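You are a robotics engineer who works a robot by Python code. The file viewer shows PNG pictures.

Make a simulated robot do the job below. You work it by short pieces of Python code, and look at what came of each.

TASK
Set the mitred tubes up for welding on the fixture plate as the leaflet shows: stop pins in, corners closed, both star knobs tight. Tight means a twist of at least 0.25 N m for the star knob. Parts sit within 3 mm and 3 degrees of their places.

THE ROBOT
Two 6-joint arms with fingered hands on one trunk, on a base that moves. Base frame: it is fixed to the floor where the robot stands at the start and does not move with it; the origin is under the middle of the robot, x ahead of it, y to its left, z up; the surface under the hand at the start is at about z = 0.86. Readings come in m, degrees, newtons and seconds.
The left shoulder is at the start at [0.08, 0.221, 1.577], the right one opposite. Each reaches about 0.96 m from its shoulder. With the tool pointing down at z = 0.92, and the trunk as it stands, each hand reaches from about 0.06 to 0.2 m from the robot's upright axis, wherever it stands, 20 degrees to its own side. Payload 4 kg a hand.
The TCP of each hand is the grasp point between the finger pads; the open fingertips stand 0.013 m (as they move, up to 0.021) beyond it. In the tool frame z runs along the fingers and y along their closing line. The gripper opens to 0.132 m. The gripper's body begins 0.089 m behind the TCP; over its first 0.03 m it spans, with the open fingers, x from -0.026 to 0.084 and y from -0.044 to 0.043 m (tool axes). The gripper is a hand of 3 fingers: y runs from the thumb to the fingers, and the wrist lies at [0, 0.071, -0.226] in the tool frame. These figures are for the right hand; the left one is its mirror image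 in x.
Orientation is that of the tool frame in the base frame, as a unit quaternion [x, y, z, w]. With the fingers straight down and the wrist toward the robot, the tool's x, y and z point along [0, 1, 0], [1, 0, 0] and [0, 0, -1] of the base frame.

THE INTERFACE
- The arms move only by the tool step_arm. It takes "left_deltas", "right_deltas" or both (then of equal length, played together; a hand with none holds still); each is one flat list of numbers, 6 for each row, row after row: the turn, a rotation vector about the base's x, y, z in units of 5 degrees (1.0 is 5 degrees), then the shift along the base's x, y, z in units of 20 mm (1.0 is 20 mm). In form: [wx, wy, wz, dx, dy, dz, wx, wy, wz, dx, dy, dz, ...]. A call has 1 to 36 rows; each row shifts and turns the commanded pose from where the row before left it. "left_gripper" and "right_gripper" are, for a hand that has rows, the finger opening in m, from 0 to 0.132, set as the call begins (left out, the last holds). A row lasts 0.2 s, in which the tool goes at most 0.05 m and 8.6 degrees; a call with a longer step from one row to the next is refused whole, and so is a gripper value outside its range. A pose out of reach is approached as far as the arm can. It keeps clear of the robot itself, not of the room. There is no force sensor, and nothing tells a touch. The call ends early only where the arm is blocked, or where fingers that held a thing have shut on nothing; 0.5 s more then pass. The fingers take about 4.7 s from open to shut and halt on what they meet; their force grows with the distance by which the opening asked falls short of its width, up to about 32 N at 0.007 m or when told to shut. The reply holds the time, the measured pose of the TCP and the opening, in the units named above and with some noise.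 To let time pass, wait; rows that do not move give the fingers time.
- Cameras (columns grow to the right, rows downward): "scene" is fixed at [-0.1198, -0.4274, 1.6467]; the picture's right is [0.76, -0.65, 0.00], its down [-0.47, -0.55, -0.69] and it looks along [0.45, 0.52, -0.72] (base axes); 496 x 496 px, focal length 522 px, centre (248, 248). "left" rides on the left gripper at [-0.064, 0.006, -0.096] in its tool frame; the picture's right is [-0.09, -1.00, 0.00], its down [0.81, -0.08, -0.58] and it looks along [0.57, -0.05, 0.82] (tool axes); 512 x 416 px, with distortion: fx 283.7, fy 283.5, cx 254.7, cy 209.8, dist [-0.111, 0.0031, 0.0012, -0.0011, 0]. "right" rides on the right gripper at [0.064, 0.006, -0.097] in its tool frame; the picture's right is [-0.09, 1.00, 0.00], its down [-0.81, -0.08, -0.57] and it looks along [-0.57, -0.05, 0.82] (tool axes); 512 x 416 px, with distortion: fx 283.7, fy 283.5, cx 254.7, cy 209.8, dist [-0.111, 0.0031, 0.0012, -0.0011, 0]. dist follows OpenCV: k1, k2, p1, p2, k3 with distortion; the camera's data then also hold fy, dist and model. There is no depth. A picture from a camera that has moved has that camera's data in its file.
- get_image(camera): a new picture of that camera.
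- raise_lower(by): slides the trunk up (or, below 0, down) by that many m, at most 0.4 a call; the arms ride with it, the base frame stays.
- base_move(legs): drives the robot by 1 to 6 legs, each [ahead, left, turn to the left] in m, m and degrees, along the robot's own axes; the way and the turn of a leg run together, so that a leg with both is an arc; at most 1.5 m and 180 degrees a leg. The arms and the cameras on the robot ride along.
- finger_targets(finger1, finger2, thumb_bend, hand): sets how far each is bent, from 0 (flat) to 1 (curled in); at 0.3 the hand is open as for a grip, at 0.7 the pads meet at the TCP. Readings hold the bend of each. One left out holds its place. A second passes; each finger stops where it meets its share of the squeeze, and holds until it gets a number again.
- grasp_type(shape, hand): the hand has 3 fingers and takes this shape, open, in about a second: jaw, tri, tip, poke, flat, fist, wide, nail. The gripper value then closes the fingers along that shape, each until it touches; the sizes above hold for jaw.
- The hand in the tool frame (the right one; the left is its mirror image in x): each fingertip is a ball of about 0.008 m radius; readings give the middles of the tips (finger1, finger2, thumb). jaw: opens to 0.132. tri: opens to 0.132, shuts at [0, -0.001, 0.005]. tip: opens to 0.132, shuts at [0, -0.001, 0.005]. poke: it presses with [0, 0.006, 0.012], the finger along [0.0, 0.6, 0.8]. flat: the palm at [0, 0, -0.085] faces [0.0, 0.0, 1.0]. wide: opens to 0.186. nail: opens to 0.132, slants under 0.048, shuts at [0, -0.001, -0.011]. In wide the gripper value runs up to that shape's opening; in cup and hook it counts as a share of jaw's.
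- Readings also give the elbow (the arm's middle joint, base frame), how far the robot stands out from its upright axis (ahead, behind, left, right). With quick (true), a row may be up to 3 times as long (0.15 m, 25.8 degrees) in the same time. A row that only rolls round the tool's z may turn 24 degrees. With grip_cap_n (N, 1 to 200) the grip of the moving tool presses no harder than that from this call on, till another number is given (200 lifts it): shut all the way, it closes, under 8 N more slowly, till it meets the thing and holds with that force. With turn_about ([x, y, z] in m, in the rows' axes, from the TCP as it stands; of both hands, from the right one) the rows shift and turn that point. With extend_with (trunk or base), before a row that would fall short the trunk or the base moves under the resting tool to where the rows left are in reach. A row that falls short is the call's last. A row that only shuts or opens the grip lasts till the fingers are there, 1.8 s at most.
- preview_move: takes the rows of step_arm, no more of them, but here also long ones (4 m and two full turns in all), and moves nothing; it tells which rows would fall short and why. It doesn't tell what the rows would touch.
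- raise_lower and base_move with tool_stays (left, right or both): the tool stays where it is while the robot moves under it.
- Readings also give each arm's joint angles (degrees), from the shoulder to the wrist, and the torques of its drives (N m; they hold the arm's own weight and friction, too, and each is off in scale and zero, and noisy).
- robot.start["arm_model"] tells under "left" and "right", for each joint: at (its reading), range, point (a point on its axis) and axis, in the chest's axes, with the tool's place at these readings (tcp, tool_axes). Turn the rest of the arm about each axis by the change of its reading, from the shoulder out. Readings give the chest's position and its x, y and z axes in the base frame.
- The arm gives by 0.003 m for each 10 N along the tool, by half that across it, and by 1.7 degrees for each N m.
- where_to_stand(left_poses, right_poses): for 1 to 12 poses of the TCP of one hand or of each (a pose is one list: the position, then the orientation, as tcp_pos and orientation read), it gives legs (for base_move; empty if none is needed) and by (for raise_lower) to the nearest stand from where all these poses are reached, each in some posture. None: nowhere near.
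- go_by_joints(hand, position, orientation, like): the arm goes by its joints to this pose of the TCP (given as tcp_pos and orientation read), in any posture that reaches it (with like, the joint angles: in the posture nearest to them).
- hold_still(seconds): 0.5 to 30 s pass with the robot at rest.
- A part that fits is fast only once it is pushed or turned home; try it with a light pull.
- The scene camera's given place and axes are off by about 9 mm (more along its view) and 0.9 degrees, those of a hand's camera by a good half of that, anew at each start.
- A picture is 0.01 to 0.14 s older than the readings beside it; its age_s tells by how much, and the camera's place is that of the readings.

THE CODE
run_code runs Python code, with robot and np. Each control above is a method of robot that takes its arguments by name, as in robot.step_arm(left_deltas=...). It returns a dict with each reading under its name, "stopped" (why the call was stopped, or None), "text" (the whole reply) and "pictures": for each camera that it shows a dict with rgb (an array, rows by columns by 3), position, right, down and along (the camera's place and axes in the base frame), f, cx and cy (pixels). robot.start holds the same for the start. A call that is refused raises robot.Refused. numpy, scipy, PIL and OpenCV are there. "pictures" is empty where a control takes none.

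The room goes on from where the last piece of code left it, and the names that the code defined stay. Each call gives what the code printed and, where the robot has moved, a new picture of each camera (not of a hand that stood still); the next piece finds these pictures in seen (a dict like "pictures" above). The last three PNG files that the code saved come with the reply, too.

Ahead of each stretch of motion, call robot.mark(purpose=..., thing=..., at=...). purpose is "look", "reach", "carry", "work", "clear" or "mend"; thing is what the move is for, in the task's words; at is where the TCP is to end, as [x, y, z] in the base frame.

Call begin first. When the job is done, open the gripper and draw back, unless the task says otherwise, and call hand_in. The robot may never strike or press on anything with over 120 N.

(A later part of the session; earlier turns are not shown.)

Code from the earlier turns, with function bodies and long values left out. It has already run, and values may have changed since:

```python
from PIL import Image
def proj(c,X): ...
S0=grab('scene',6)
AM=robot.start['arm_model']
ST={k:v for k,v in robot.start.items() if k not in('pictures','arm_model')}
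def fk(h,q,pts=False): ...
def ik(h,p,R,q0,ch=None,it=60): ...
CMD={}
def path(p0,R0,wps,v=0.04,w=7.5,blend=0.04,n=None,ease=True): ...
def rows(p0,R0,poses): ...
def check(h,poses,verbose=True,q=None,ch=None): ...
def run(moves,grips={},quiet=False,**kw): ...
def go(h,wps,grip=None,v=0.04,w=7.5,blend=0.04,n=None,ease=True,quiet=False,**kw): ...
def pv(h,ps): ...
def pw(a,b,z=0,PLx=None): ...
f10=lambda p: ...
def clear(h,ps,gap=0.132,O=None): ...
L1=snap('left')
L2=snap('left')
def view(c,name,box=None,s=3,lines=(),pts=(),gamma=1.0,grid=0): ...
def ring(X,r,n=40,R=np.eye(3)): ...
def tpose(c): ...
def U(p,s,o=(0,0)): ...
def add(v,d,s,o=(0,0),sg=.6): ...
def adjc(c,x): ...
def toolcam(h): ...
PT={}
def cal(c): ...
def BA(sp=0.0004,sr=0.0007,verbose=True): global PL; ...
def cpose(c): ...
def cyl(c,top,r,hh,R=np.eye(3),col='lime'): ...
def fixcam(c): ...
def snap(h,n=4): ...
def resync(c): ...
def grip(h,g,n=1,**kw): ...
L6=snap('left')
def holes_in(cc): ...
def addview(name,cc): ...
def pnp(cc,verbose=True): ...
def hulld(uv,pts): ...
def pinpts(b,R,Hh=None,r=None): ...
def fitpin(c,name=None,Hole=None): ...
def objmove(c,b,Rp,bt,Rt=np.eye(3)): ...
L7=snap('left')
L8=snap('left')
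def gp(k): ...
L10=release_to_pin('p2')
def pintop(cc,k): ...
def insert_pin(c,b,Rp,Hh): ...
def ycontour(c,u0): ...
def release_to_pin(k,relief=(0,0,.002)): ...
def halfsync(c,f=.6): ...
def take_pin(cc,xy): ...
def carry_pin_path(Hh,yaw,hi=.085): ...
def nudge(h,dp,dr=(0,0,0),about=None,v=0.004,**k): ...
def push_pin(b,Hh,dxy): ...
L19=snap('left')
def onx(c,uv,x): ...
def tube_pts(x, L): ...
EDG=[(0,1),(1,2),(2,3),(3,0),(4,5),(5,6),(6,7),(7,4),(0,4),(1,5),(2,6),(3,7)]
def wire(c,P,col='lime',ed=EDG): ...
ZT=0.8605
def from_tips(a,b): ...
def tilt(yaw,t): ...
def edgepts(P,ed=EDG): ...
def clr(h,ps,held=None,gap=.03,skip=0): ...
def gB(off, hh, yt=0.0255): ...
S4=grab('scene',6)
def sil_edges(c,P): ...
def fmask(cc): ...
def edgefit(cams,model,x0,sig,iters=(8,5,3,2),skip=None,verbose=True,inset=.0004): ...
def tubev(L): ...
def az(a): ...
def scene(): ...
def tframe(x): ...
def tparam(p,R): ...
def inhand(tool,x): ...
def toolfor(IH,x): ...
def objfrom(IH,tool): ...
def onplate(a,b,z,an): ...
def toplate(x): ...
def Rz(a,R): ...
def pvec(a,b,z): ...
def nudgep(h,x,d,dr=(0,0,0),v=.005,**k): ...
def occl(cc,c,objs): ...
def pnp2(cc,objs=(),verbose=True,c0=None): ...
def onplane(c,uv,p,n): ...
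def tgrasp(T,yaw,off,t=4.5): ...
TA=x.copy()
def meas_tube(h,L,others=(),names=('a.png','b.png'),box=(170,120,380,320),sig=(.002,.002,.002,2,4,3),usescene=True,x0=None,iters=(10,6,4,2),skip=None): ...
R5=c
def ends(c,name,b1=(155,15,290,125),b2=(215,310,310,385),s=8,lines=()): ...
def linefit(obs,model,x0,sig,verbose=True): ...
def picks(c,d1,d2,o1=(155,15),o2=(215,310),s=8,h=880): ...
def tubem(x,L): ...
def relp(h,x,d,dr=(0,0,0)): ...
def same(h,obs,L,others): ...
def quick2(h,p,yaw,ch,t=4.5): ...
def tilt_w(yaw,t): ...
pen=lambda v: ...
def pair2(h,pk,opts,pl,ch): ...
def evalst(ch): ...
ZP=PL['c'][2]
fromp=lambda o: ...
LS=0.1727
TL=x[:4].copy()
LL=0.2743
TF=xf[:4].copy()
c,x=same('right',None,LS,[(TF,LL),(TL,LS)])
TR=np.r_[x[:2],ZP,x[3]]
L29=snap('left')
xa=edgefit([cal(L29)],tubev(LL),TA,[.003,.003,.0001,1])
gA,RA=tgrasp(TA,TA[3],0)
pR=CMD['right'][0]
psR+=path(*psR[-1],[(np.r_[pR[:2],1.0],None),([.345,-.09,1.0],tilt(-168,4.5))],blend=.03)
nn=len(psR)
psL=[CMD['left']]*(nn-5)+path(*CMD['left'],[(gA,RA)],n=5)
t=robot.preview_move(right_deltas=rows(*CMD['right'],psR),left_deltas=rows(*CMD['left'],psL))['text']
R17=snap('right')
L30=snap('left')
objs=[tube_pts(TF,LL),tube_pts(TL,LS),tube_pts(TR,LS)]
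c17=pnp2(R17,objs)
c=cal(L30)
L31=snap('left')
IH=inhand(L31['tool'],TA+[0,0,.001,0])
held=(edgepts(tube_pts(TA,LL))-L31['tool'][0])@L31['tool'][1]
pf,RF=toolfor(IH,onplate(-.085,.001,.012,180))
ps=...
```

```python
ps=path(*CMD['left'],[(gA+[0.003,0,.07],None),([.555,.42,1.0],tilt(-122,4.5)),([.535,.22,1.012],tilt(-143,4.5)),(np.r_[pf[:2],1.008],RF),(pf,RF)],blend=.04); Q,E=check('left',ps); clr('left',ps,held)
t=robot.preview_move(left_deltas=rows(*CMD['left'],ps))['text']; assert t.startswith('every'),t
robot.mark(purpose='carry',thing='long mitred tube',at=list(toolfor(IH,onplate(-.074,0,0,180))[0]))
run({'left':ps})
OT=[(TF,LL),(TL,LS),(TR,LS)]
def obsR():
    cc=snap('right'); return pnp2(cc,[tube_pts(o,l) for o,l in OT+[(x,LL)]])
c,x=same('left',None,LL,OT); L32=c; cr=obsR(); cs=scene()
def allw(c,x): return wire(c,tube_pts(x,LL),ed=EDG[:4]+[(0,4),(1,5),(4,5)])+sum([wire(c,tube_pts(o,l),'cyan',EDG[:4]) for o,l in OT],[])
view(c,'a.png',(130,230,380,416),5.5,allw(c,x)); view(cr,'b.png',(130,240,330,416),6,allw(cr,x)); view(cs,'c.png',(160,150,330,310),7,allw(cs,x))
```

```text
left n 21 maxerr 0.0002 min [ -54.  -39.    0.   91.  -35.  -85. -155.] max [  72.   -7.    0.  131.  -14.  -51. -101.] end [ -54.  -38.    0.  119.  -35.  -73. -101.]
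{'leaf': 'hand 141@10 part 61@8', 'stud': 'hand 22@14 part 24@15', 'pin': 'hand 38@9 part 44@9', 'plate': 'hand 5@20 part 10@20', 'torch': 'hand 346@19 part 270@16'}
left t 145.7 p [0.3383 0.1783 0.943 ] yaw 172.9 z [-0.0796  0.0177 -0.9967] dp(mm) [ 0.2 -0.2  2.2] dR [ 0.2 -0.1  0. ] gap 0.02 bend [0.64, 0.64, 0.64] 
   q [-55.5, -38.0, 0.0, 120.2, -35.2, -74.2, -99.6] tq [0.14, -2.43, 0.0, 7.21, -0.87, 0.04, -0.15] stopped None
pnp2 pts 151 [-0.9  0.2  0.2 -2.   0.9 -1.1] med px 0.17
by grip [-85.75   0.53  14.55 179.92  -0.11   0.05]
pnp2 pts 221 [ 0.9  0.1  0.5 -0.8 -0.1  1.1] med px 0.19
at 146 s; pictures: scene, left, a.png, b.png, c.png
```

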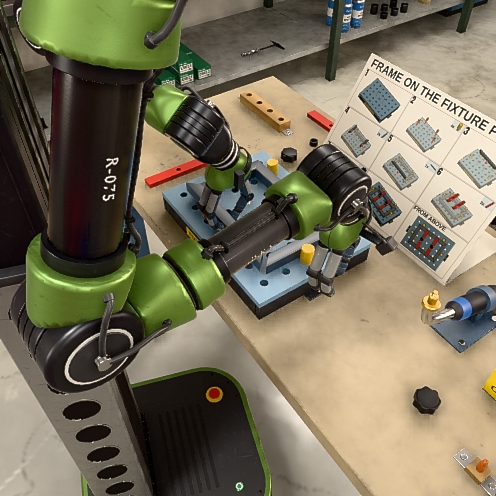

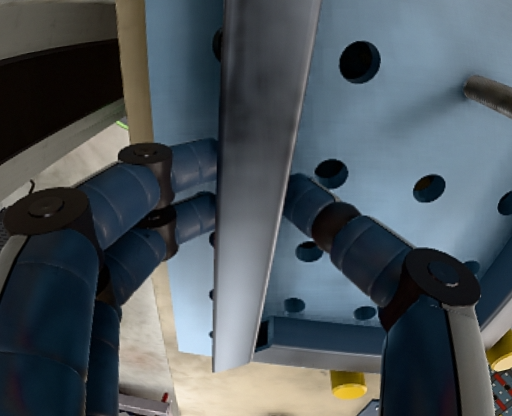

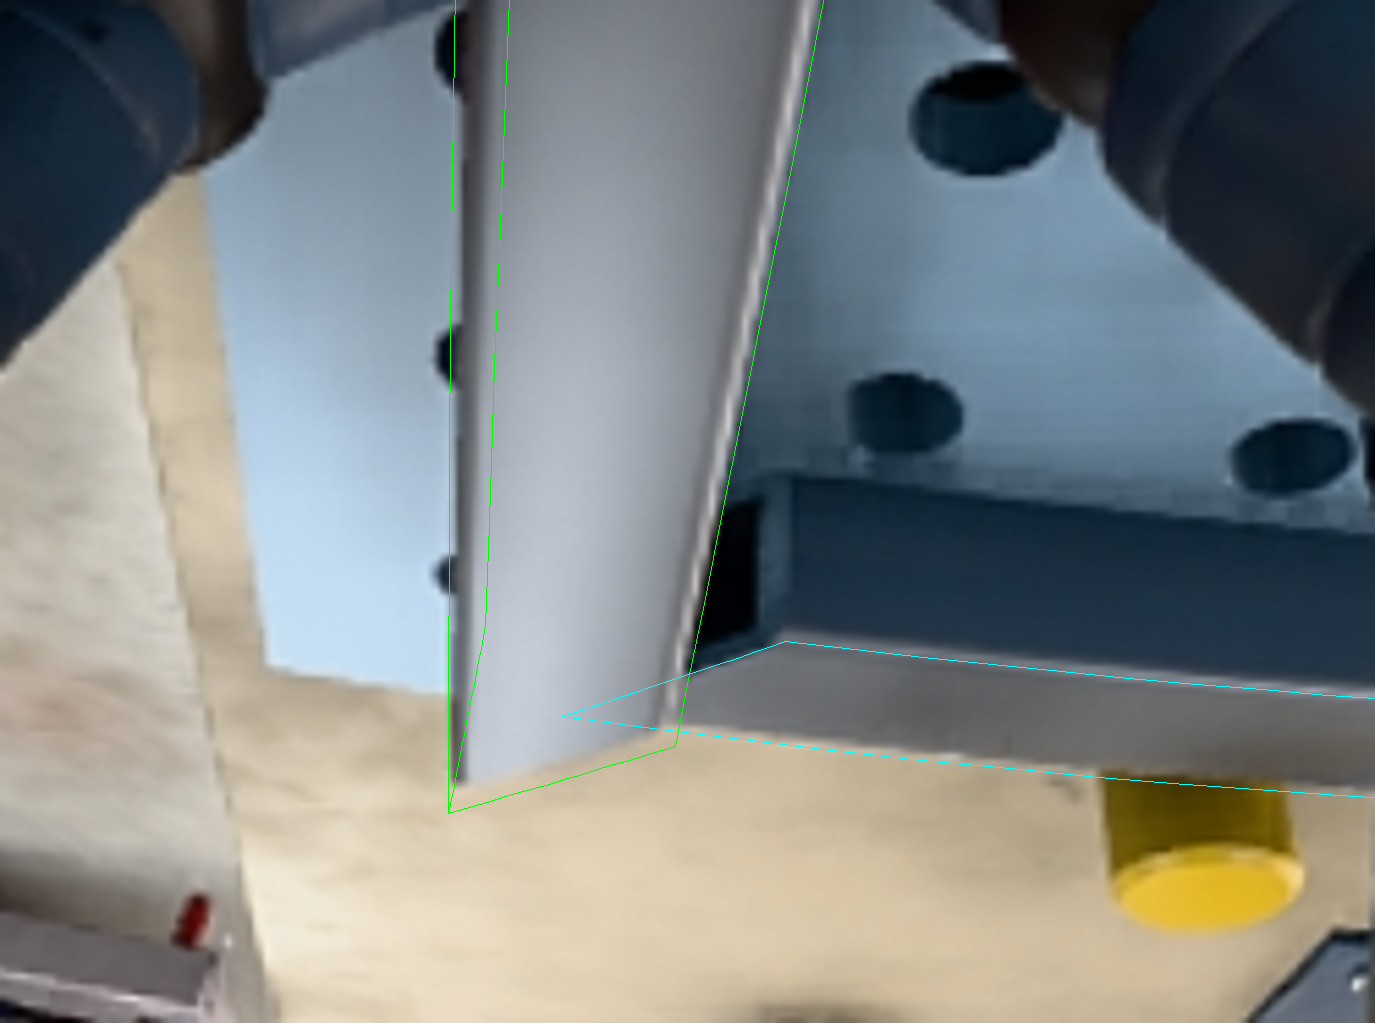

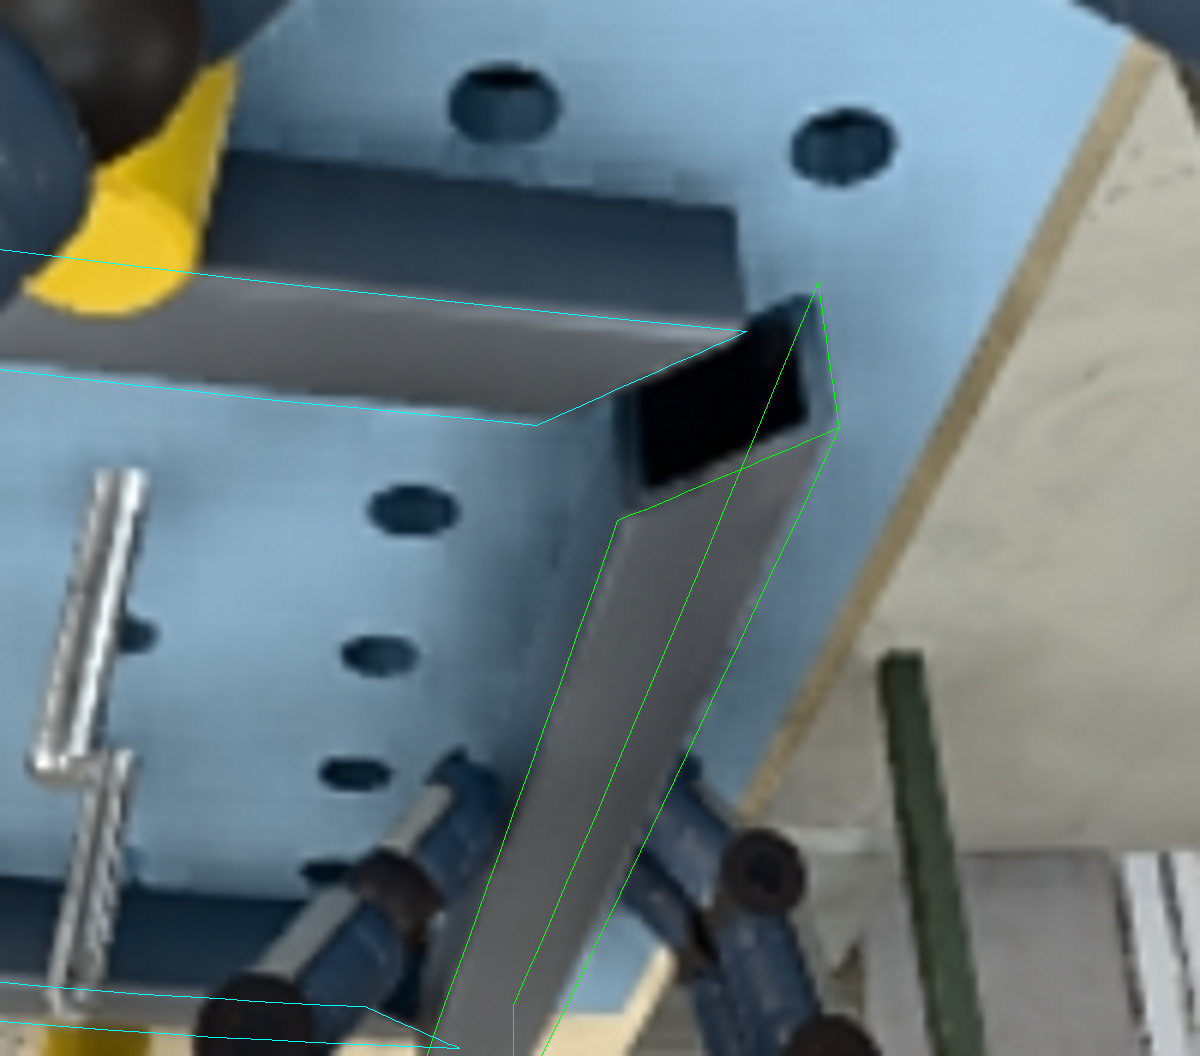

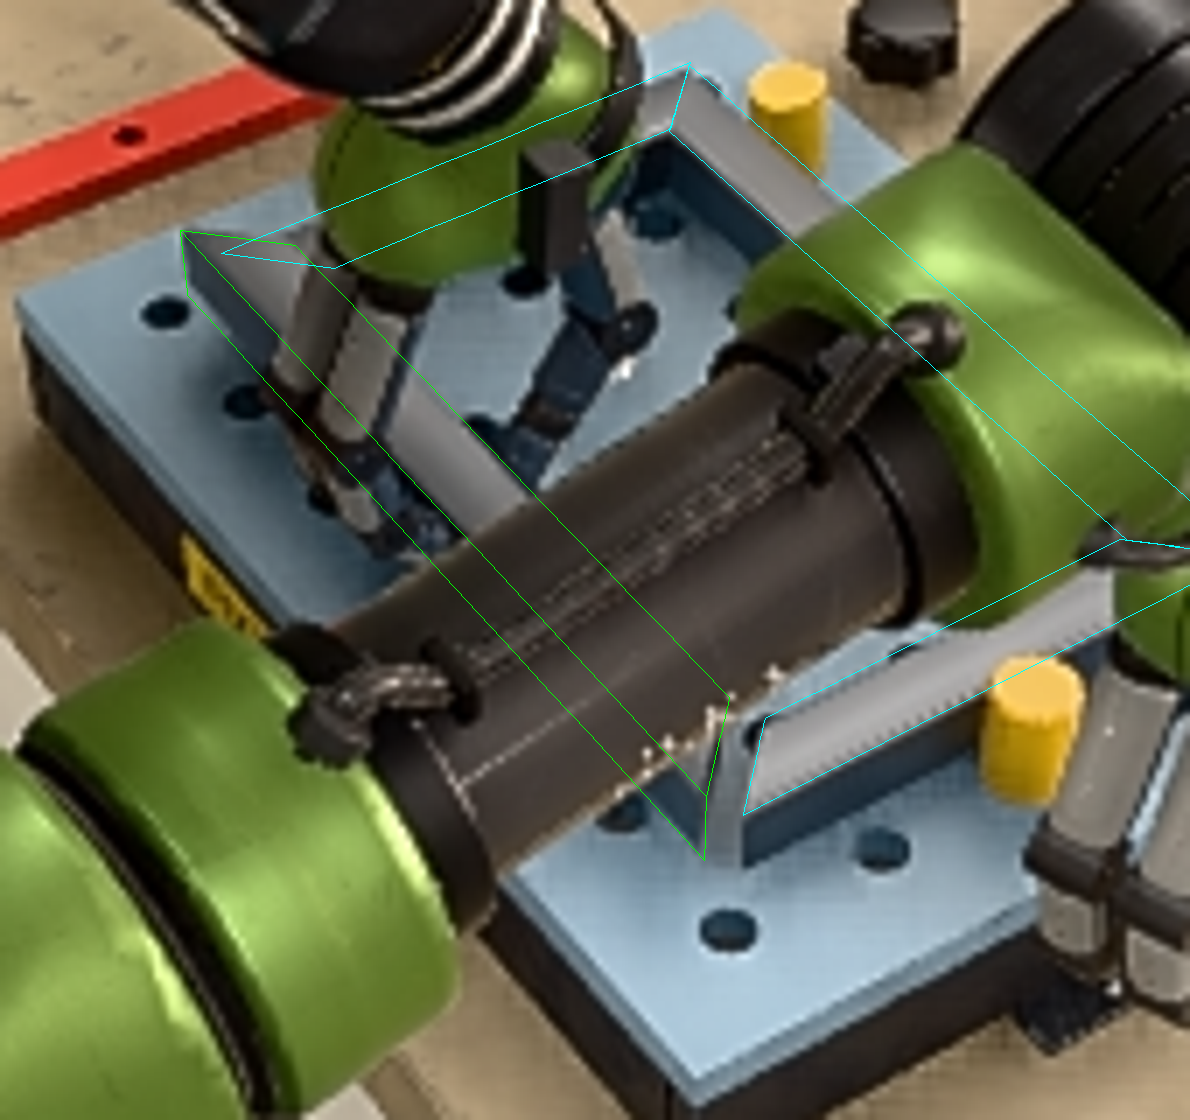

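```python
oL=picks(c,{(1,2):[(480,781),(650,731)],(8,9):[(458,30),(454,760)],(10,11):[(815,30),(680,715)]},{},o1=(130,230),s=5.5)+[(c,(8,9),np.array([223.8,10])),(c,(10,11),np.array([320,10]))]
oR=picks(cr,{(1,2):[(650,504),(810,438)],(5,6):[(765,312),(800,296)]},{},o1=(130,240),s=6)
x=linefit(oL+oR,lambda x:tubem(x,LL),x,[.002,.002,.002,1,3,2]); print(toplate(x)); IH=inhand(c['tool'],x); t=toplate(x)
dr=(t[4],t[5]*.5,180-t[3]%360)
go('left',[relp('left',x,(-81-t[0],1.2-t[1],3.5-t[2]),dr),relp('left',x,(-77-t[0],1.2-t[1],.8-t[2]),dr)],v=.005,blend=.002)
c,x=same('left',None,LL,OT); L33=c; cr=obsR(); cs=scene()
def three(c,cr,cs,x):
    P=tube_pts(x,LL); l=lambda c:wire(c,P,ed=[(0,1),(2,3)])
    view(c,'a.png',(190,300,310,400),9,l(c)); view(cr,'b.png',(150,260,290,416),8,l(cr),gamma=.8)
    Image.fromarray(np.hstack([view(cs,None,(180,170,220,210),17),view(cs,None,(245,240,285,280),17)])).save('c.png')
three(c,cr,cs,x)
```

```text
linefit [  0.3369   0.1788   0.9234 172.6255  -0.048   -0.9521] sd [0.0002 0.0004 0.0004 0.0792 0.2212 0.9325] res [-0.4  0.2  1.2 -0.5 -0.2  0.6 -0.7 -0.1  0.2  0.4 -0.4 -0.3]
[-85.68   2.84  12.86 179.67  -0.05  -0.95]
left t 147.0 p [0.3439 0.1753 0.9311] yaw 173.1 z [-0.0756  0.013  -0.997 ] dp(mm) [-2.6 -0.5  2.3] dR [ 0.1  0.1 -0. ] gap 0.02 bend [0.64, 0.64, 0.64] 
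   q [-52.9, -36.9, 0.0, 117.4, -35.5, -71.3, -100.3] tq [0.79, -2.37, 0.06, 7.39, -0.75, 0.19, -0.21] stopped None
pnp2 pts 204 [ 0.6  0.4 -1.4 -1.6 -0.2  0.9] med px 0.19
by grip [ -77.9     1.03   -0.72 -179.96    0.14   -0.66]
pnp2 pts 215 [ 1.   0.1  0.4 -0.5  0.2  1.2] med px 0.18
at 147 s; pictures: scene, left, a.png, b.png, c.png
```

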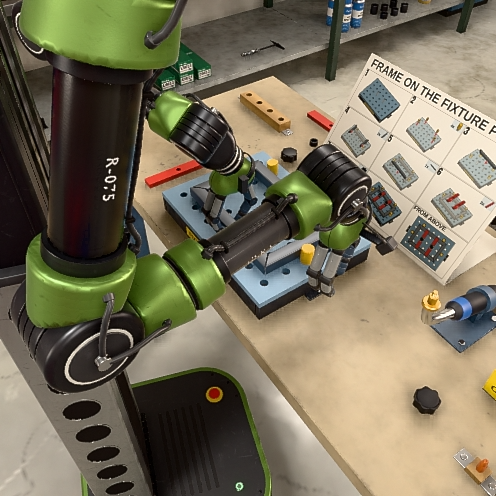

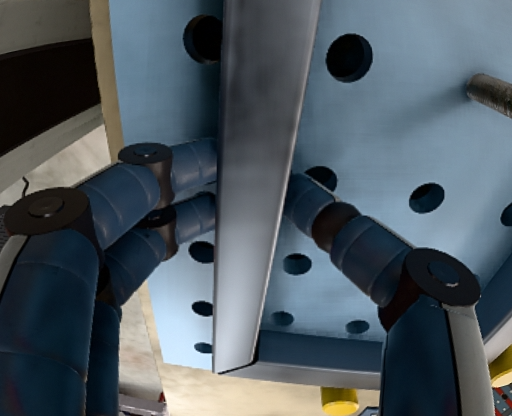

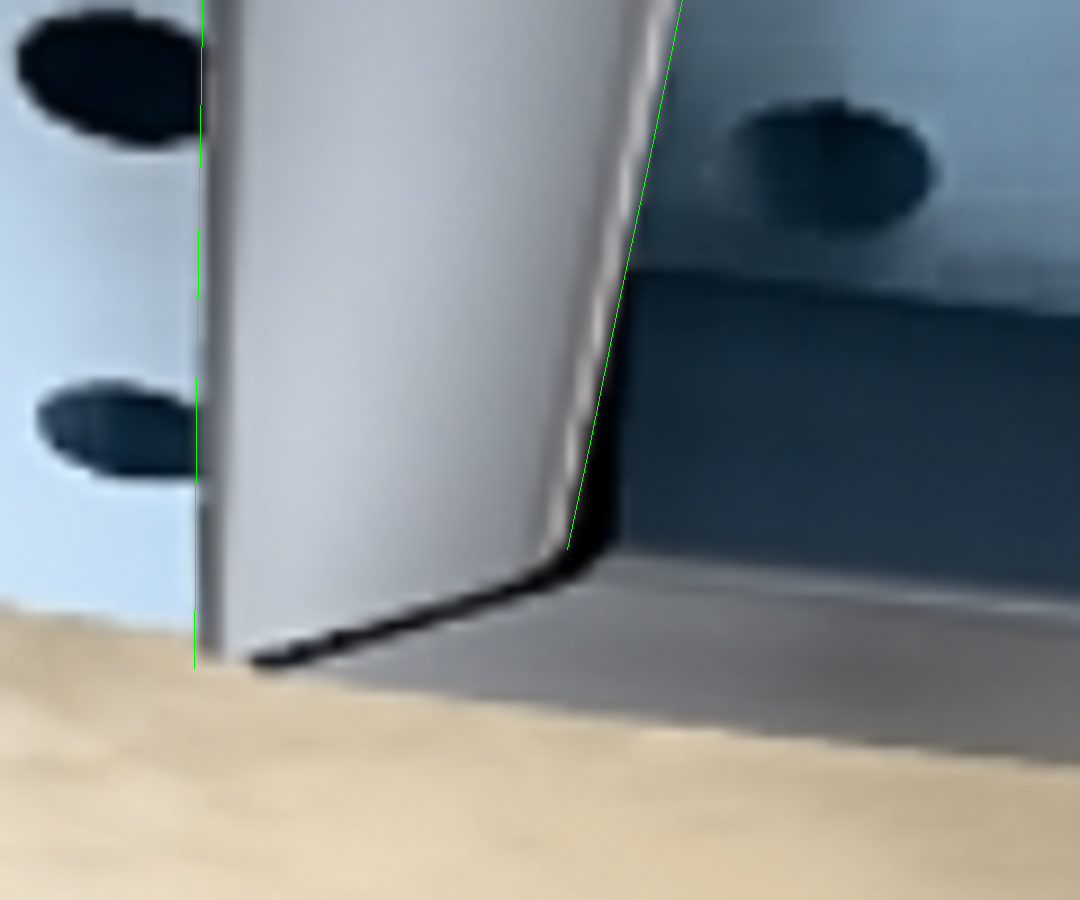

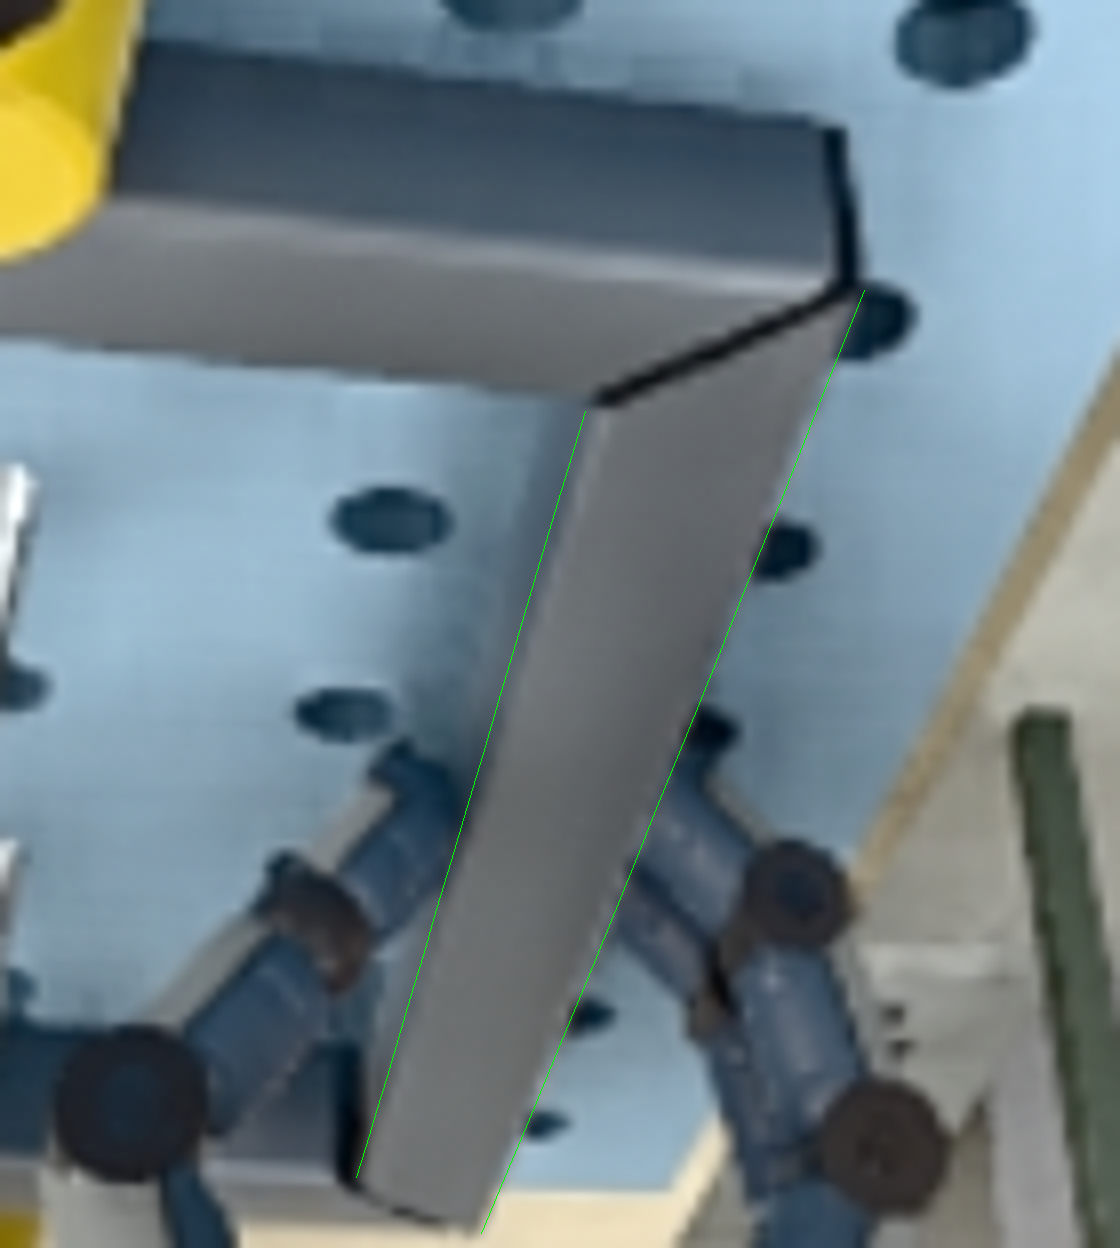

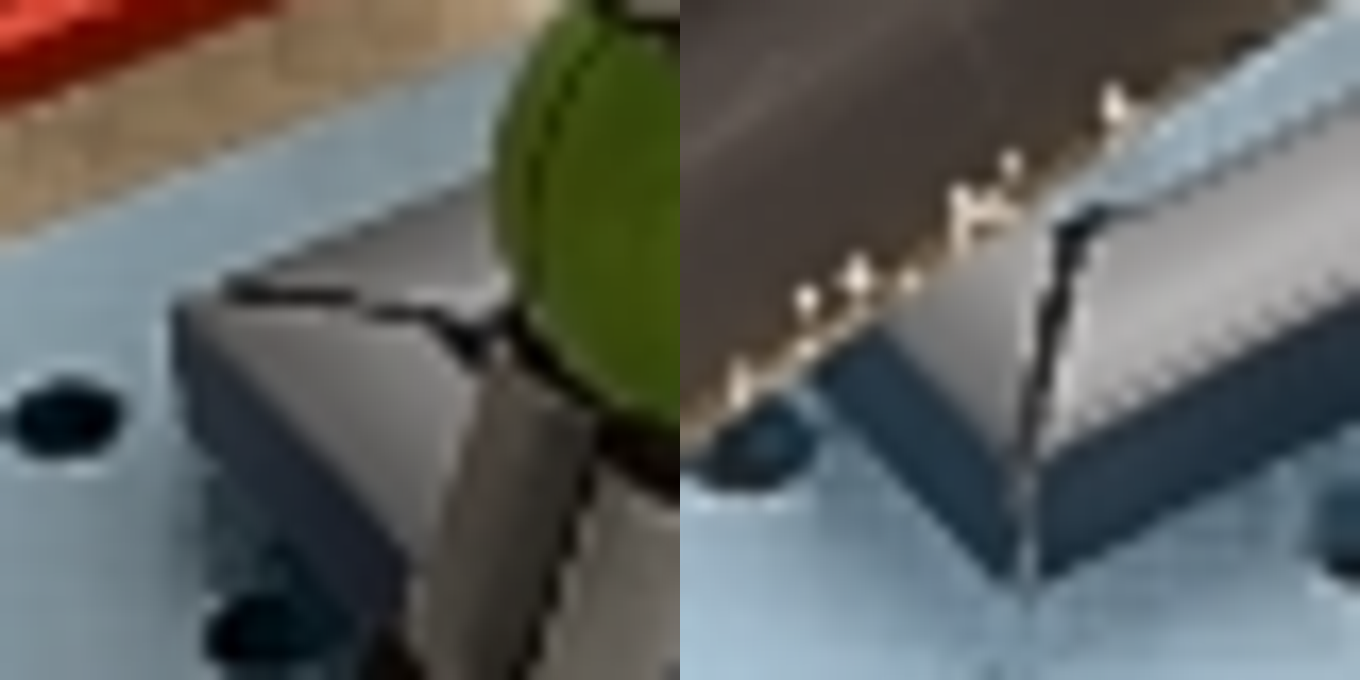

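```python
robot.mark(purpose='work',thing='long mitred tube',at=list(toolfor(IH,onplate(-.0735,.001,0,180))[0]))
go('left',[relp('left',x,(4.3,.1,0))],v=.0015)
c,x=same('left',None,LL,OT); L34=c; cr=obsR(); cs=scene(); three(c,cr,cs,x)
```

```text
left t 148.2 p [0.3504 0.1748 0.9292] yaw 173.1 z [-0.0771  0.0117 -0.997 ] dp(mm) [-0.3 -0.6  0.4] dR [ 0.   0.2 -0. ] gap 0.02 bend [0.64, 0.64, 0.64] 
   q [-51.0, -36.7, 0.0, 117.2, -35.3, -70.2, -101.9] tq [0.65, -3.03, -0.16, 6.99, -0.83, 0.07, -0.19] stopped None
pnp2 pts 229 [-1.2  0.5 -0.2 -0.4 -1.3  0.7] med px 0.18
by grip [ -73.29    1.28   -1.28 -179.95    0.16   -0.66]
pnp2 pts 244 [ 1.   0.2  0.4 -0.4  0.3  1.3] med px 0.18
at 148 s; pictures: scene, left, a.png, b.png, c.png
```

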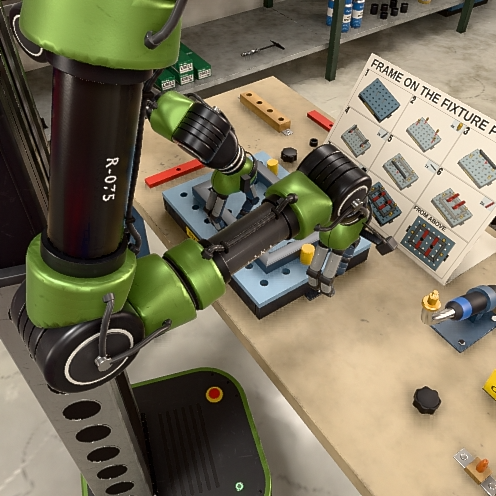

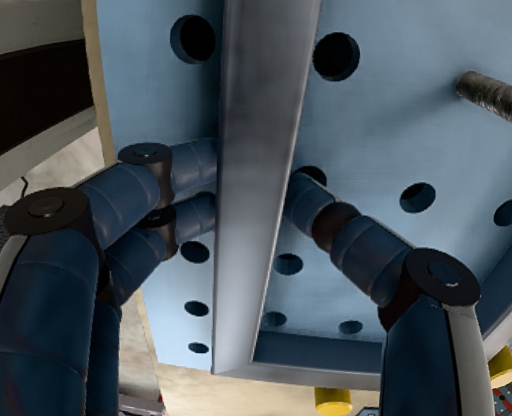

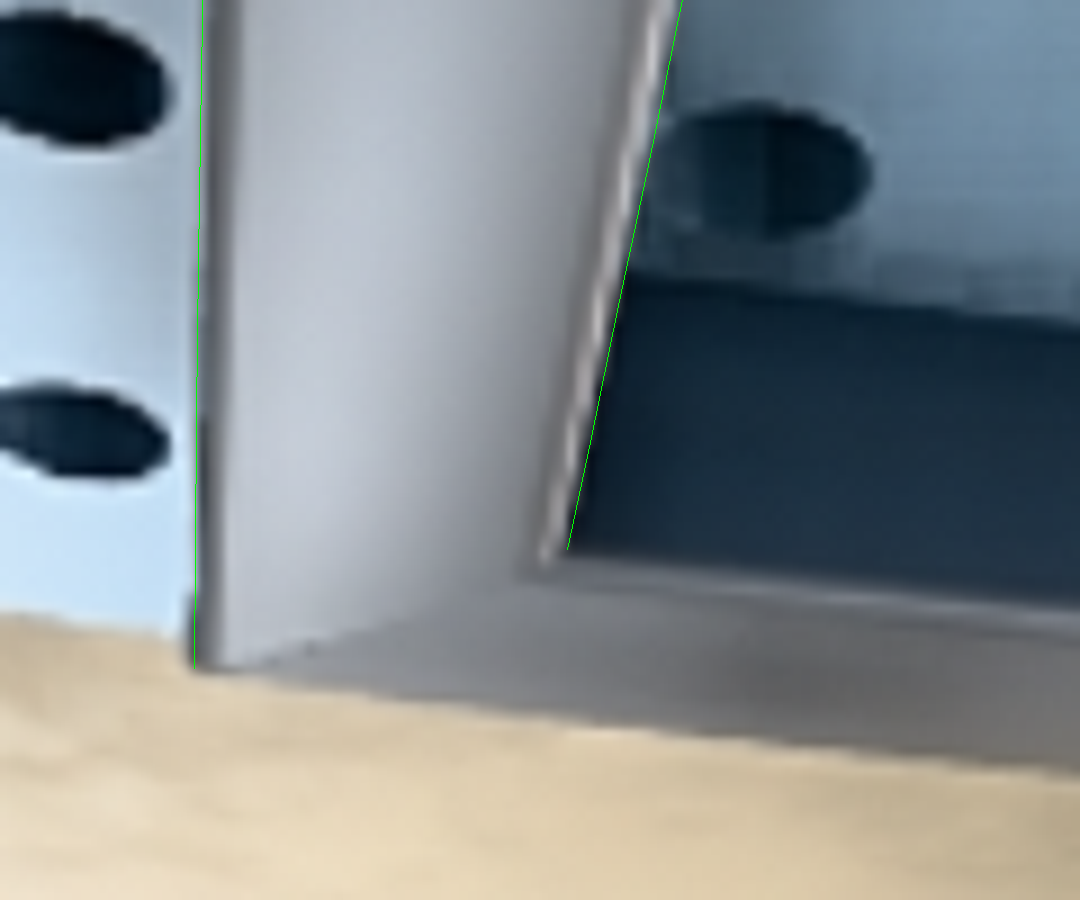

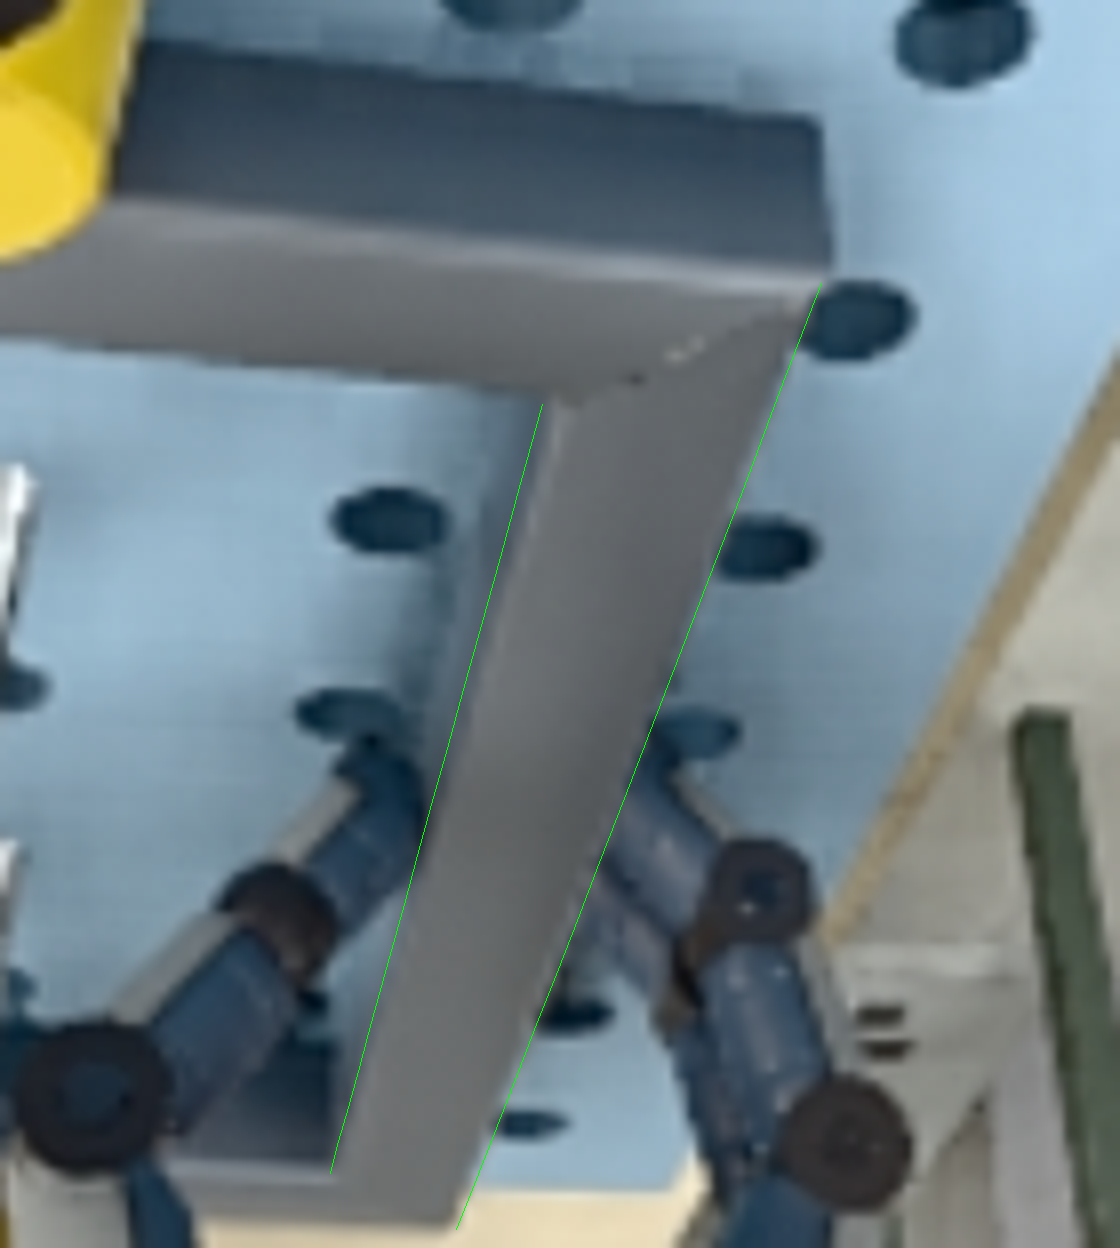

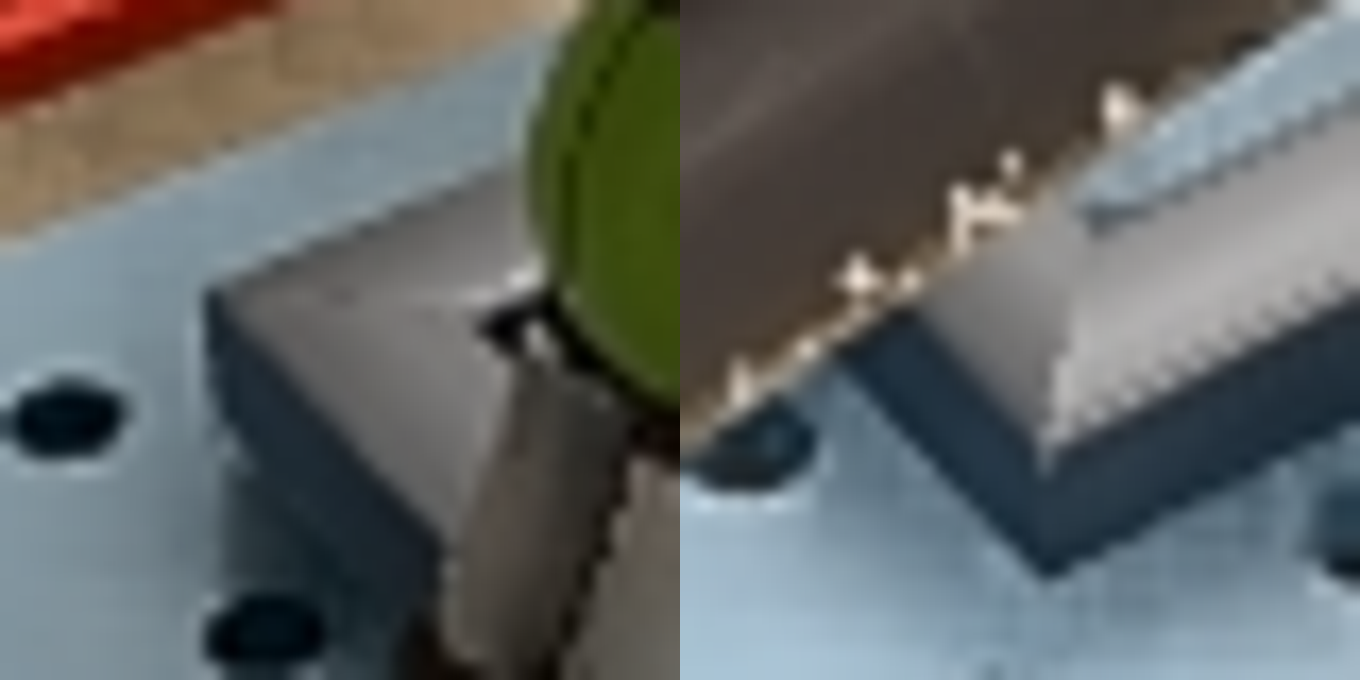

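```python
robot.mark(purpose='clear',thing='long mitred tube',at=list(CMD['left'][0]+[0,0,.07]))
grip('left',0.042,quiet=True)
TN=np.r_[x[:2],ZP,x[3]]
c,_=same('left',None,LL,OT); L35=c; x=TN; cr=obsR(); cs=scene(); view(cr,'c.png',(150,260,290,416),6,wire(cr,tube_pts(TN,LL),ed=[(0,1),(2,3)]),gamma=.8)
OT=[(TF,LL),(TL,LS),(TR,LS),(TN,LL)]
SD=[0.17,0.03,0.012]
def sframe(x):
    p,R=tframe(x); return np.r_[x[:2],x[2]+SD[2]/2],R
def strap_pts(x,D=None):
    L_,W_,T_=SD if D is None else D; R=tframe(x)[1]; q=np.array([[W_/2,-L_/2],[W_/2,L_/2],[-W_/2,L_/2],[-W_/2,-L_/2]])
    return np.vstack([np.c_[q,np.full(4,T_/2)],np.c_[q,np.full(4,-T_/2)]])@R.T+np.r_[x[:2],x[2]+T_/2]
print(PT['sh'],PT['sa'],PT['sb'])
cams=[cal(L1),pnp(L6,False),pnp(L7,False),pnp(L8,False),R5,cal(S0)]
xs=edgefit(cams,lambda x:strap_pts(x[:4],x[4:]),np.r_[PT['sh'][:2],ZT,83,SD],[.003,.003,.001,2,.004,.003,.002]); S1_=xs[:4]; SD=list(xs[4:])
S2_=edgefit([cal(L2),pnp(L19,False),pnp(L6,False),cal(S4),cal(L10)],strap_pts,np.r_[.822,.334,ZT,173],[.003,.003,.001,2])
c=cams[1]; view(c,'a.png',(390,0,490,150),7,wire(c,strap_pts(S1_))+[proj(c,ring(np.r_[S1_[:2],S1_[2]+SD[2]],.006))])
c=cams[0]; view(c,'b.png',(290,0,512,170),6,wire(c,strap_pts(S1_))+[proj(c,ring(np.r_[S1_[:2],S1_[2]+SD[2]],.006))])
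```

```text
tips [[-0.0118, 0.0288, 0.0044], [0.0123, 0.0286, 0.0044], [0.0008, -0.0299, 0.0034]]
pnp2 pts 250 [-1.   0.7 -0.1 -1.1 -0.3  0.7] med px 0.19
by grip [ -72.91    1.58   -1.51 -179.94    0.14   -0.64]
pnp2 pts 251 [ 1.2  0.1  0.5 -0.6  0.5  1.9] med px 0.17
[0.4106 0.4485 0.8724] [0.8199 0.4206 0.8718] [0.8487 0.4178 0.872 ]
fit [ 0.4107  0.4488  0.8604 82.5041  0.1673  0.0268  0.012 ] n [121, 70, 72, 47, 86, 135] med px 0.17
fit [  0.8262   0.3361   0.8606 173.3784] n [33, 95, 79, 85, 17] med px 0.20
at 149 s; pictures: scene, left, c.png, a.png, b.png
```

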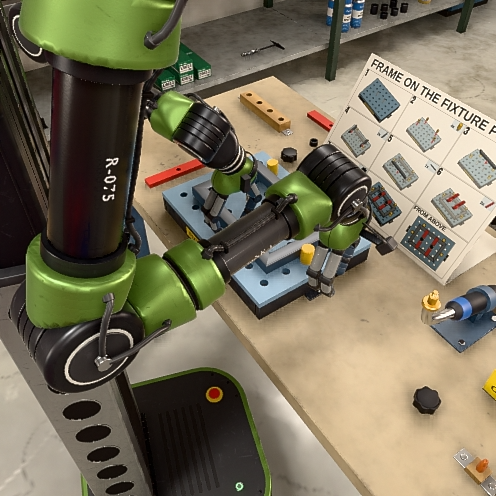

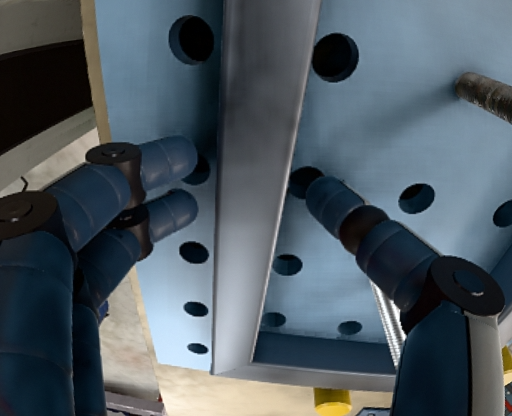

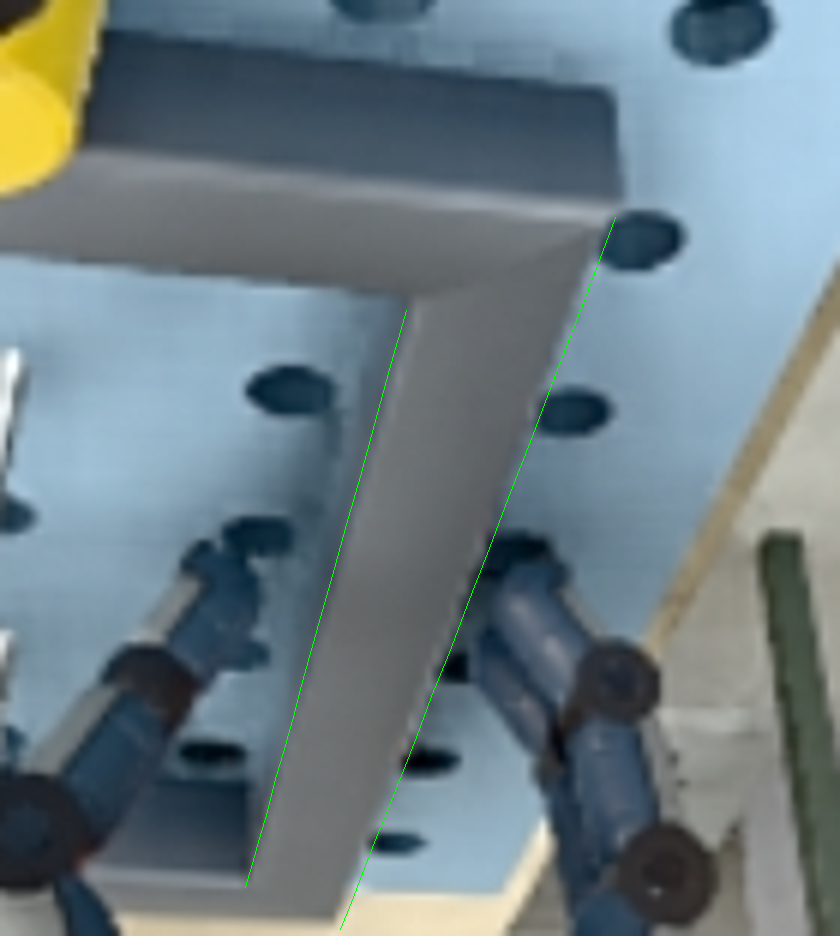

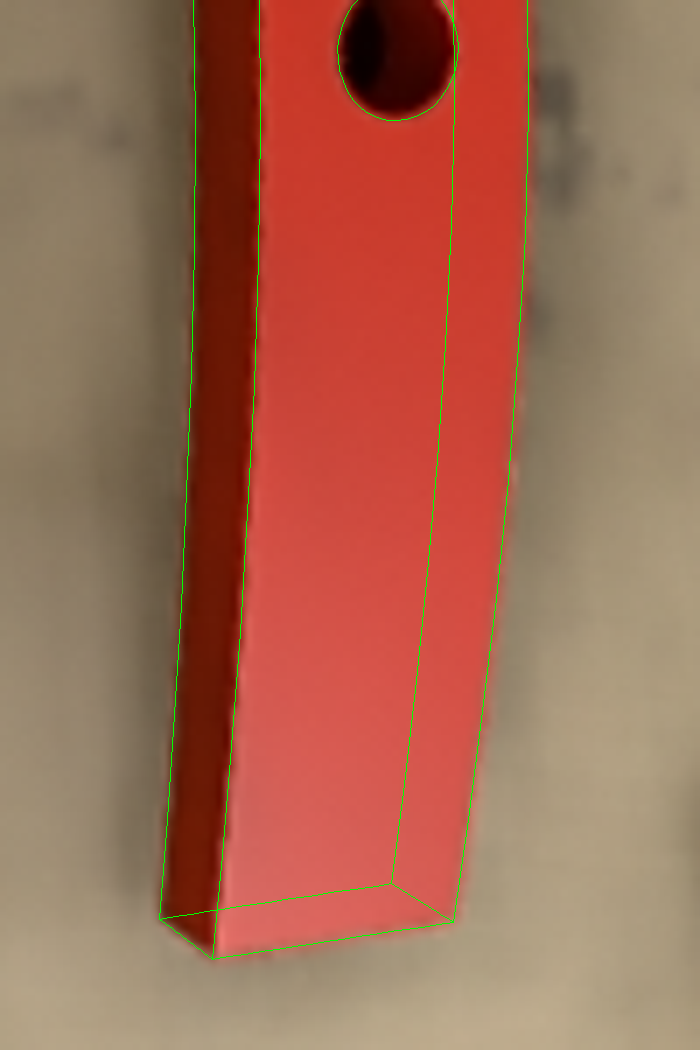

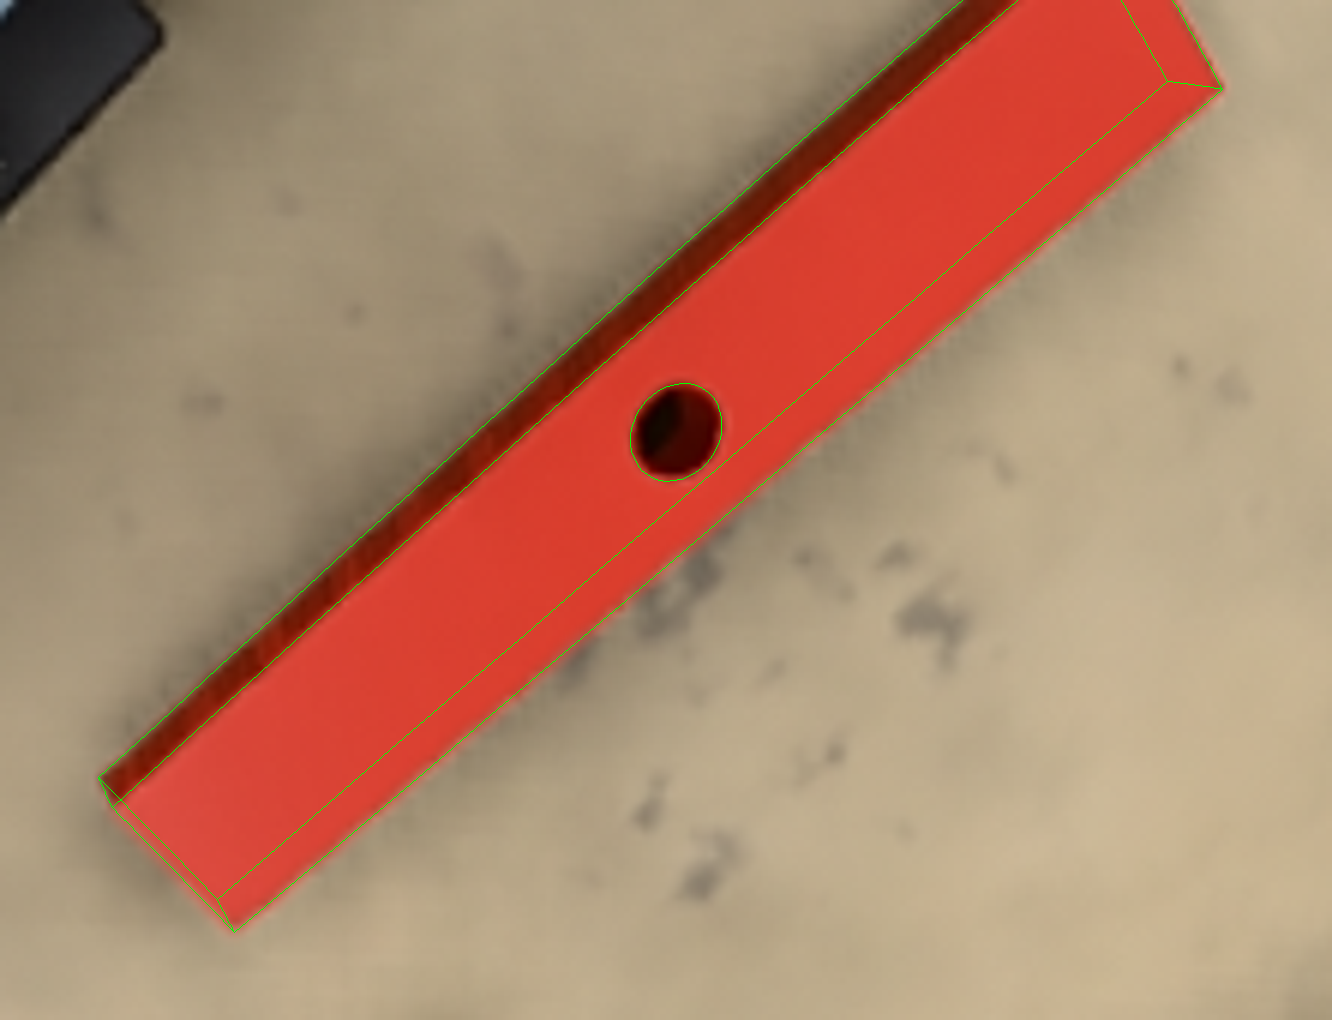

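```python
SD=[0.168,0.027,0.012]; ZT=0.8604
def sgrasp(S,yaw,off=0,t=2.5):
    R=tilt(yaw,t); return np.r_[S[:2],ZT+.0083]+R[:,0]*off-R@[0,0,.0045],R
AMr=[list(a) for a in AM['left']['range']]
def ikfree(h,p,R,q0):
    old=AM[h]['range']; AM[h]['range']=[[a-30*(b>a),b+30*(b>a)] for a,b in old]; q,e=ik(h,p,R,q0); AM[h]['range']=old
    return np.round(q,1),round(e,4),np.round(fk(h,q,True)[2][3][0],3)
for off in (0,-.012):
    g,R=sgrasp(S1_,82.5,off)
    for dz in (0,.03): print('s1',off,dz,ikfree('left',g+[0,0,dz],R,[80,-15,0,100,20,-112,30]))
g,R=sgrasp(S1_,-97.5); print('s1b',ikfree('left',g,R,[50,-25,0,105,-30,-70,-110]))
for off in (0,-.012):
    g,R=sgrasp(S2_,173.4,off)
    for dz in (0,.05): print('s2',off,dz,ikfree('left',g+[0,0,dz],R,[25,25,0,50,10,-25,160]))
for b in (-.05,.05):
    for z in (.04,.08): print('stud',b,z,ikfree('left',pw(0,b,z),tilt(83,2.5),[0,-25,0,120,35,-80,95]))
```

```text
s1 0 0 (array([  75.5,  -17.4,    0. ,   95.7,   19.9, -110.3,   33.5]), np.float64(0.0), array([ 0.057,  0.145, -0.369]))
s1 0 0.03 (array([  75.5,  -18.6,    0. ,  101.8,   20.6, -114.9,   35.3]), np.float64(0.0), array([ 0.055,  0.138, -0.367]))
s1 -0.012 0 (array([  73.3,  -16.5,    0. ,   95. ,   21.2, -109.7,   35.8]), np.float64(0.0001), array([ 0.056,  0.152, -0.37 ]))
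s1 -0.012 0.03 (array([  73.3,  -17.7,    0. ,  101.1,   21.9, -114.3,   37.7]), np.float64(0.0001), array([ 0.054,  0.145, -0.368]))
s1b (array([  52.2,  -30.2,    0. ,  103.9,  -37. ,  -56.3, -108.6]), np.float64(0.0001), array([-0.019,  0.096, -0.343]))
s2 0 0 (array([ 28.1,  26.7,   0. ,  42.2,  11.1, -32.4, 162.7]), np.float64(0.0), array([ 0.255,  0.314, -0.317]))
s2 0 0.05 (array([ 28.1,  22.2,   0. ,  58.3,   8.6, -43.9, 166. ]), np.float64(0.0), array([ 0.232,  0.302, -0.332]))
s2 -0.012 0 (array([ 29.4,  27.3,   0. ,  41.2,  12.7, -32.3, 160.3]), np.float64(0.0), array([ 0.255,  0.32 , -0.315]))
s2 -0.012 0.05 (array([ 29.4,  22.6,   0. ,  57.6,   9.8, -43.9, 164. ]), np.float64(0.0), array([ 0.232,  0.307, -0.33 ]))
stud -0.05 0.04 (array([-15.3, -25.5,   0. , 114.5,  33. , -69.8, 117. ]), np.float64(0.0), array([-0.046,  0.252, -0.355]))
stud -0.05 0.08 (array([-15.3, -25.9,   0. , 121.5,  31.9, -75.4, 120.6]), np.float64(0.0), array([-0.049,  0.253, -0.354]))
stud 0.05 0.04 (array([ 12.3, -30.7,   0. , 117.6,  37.6, -84.2,  92.6]), np.float64(0.0), array([-0.079,  0.185, -0.342]))
stud 0.05 0.08 (array([ 12.3, -31.4,   0. , 124.6,  37.3, -89.3,  96.4]), np.float64(0.0), array([-0.083,  0.184, -0.34 ]))
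at 149 s; pictures: none, as the robot has not moved
```

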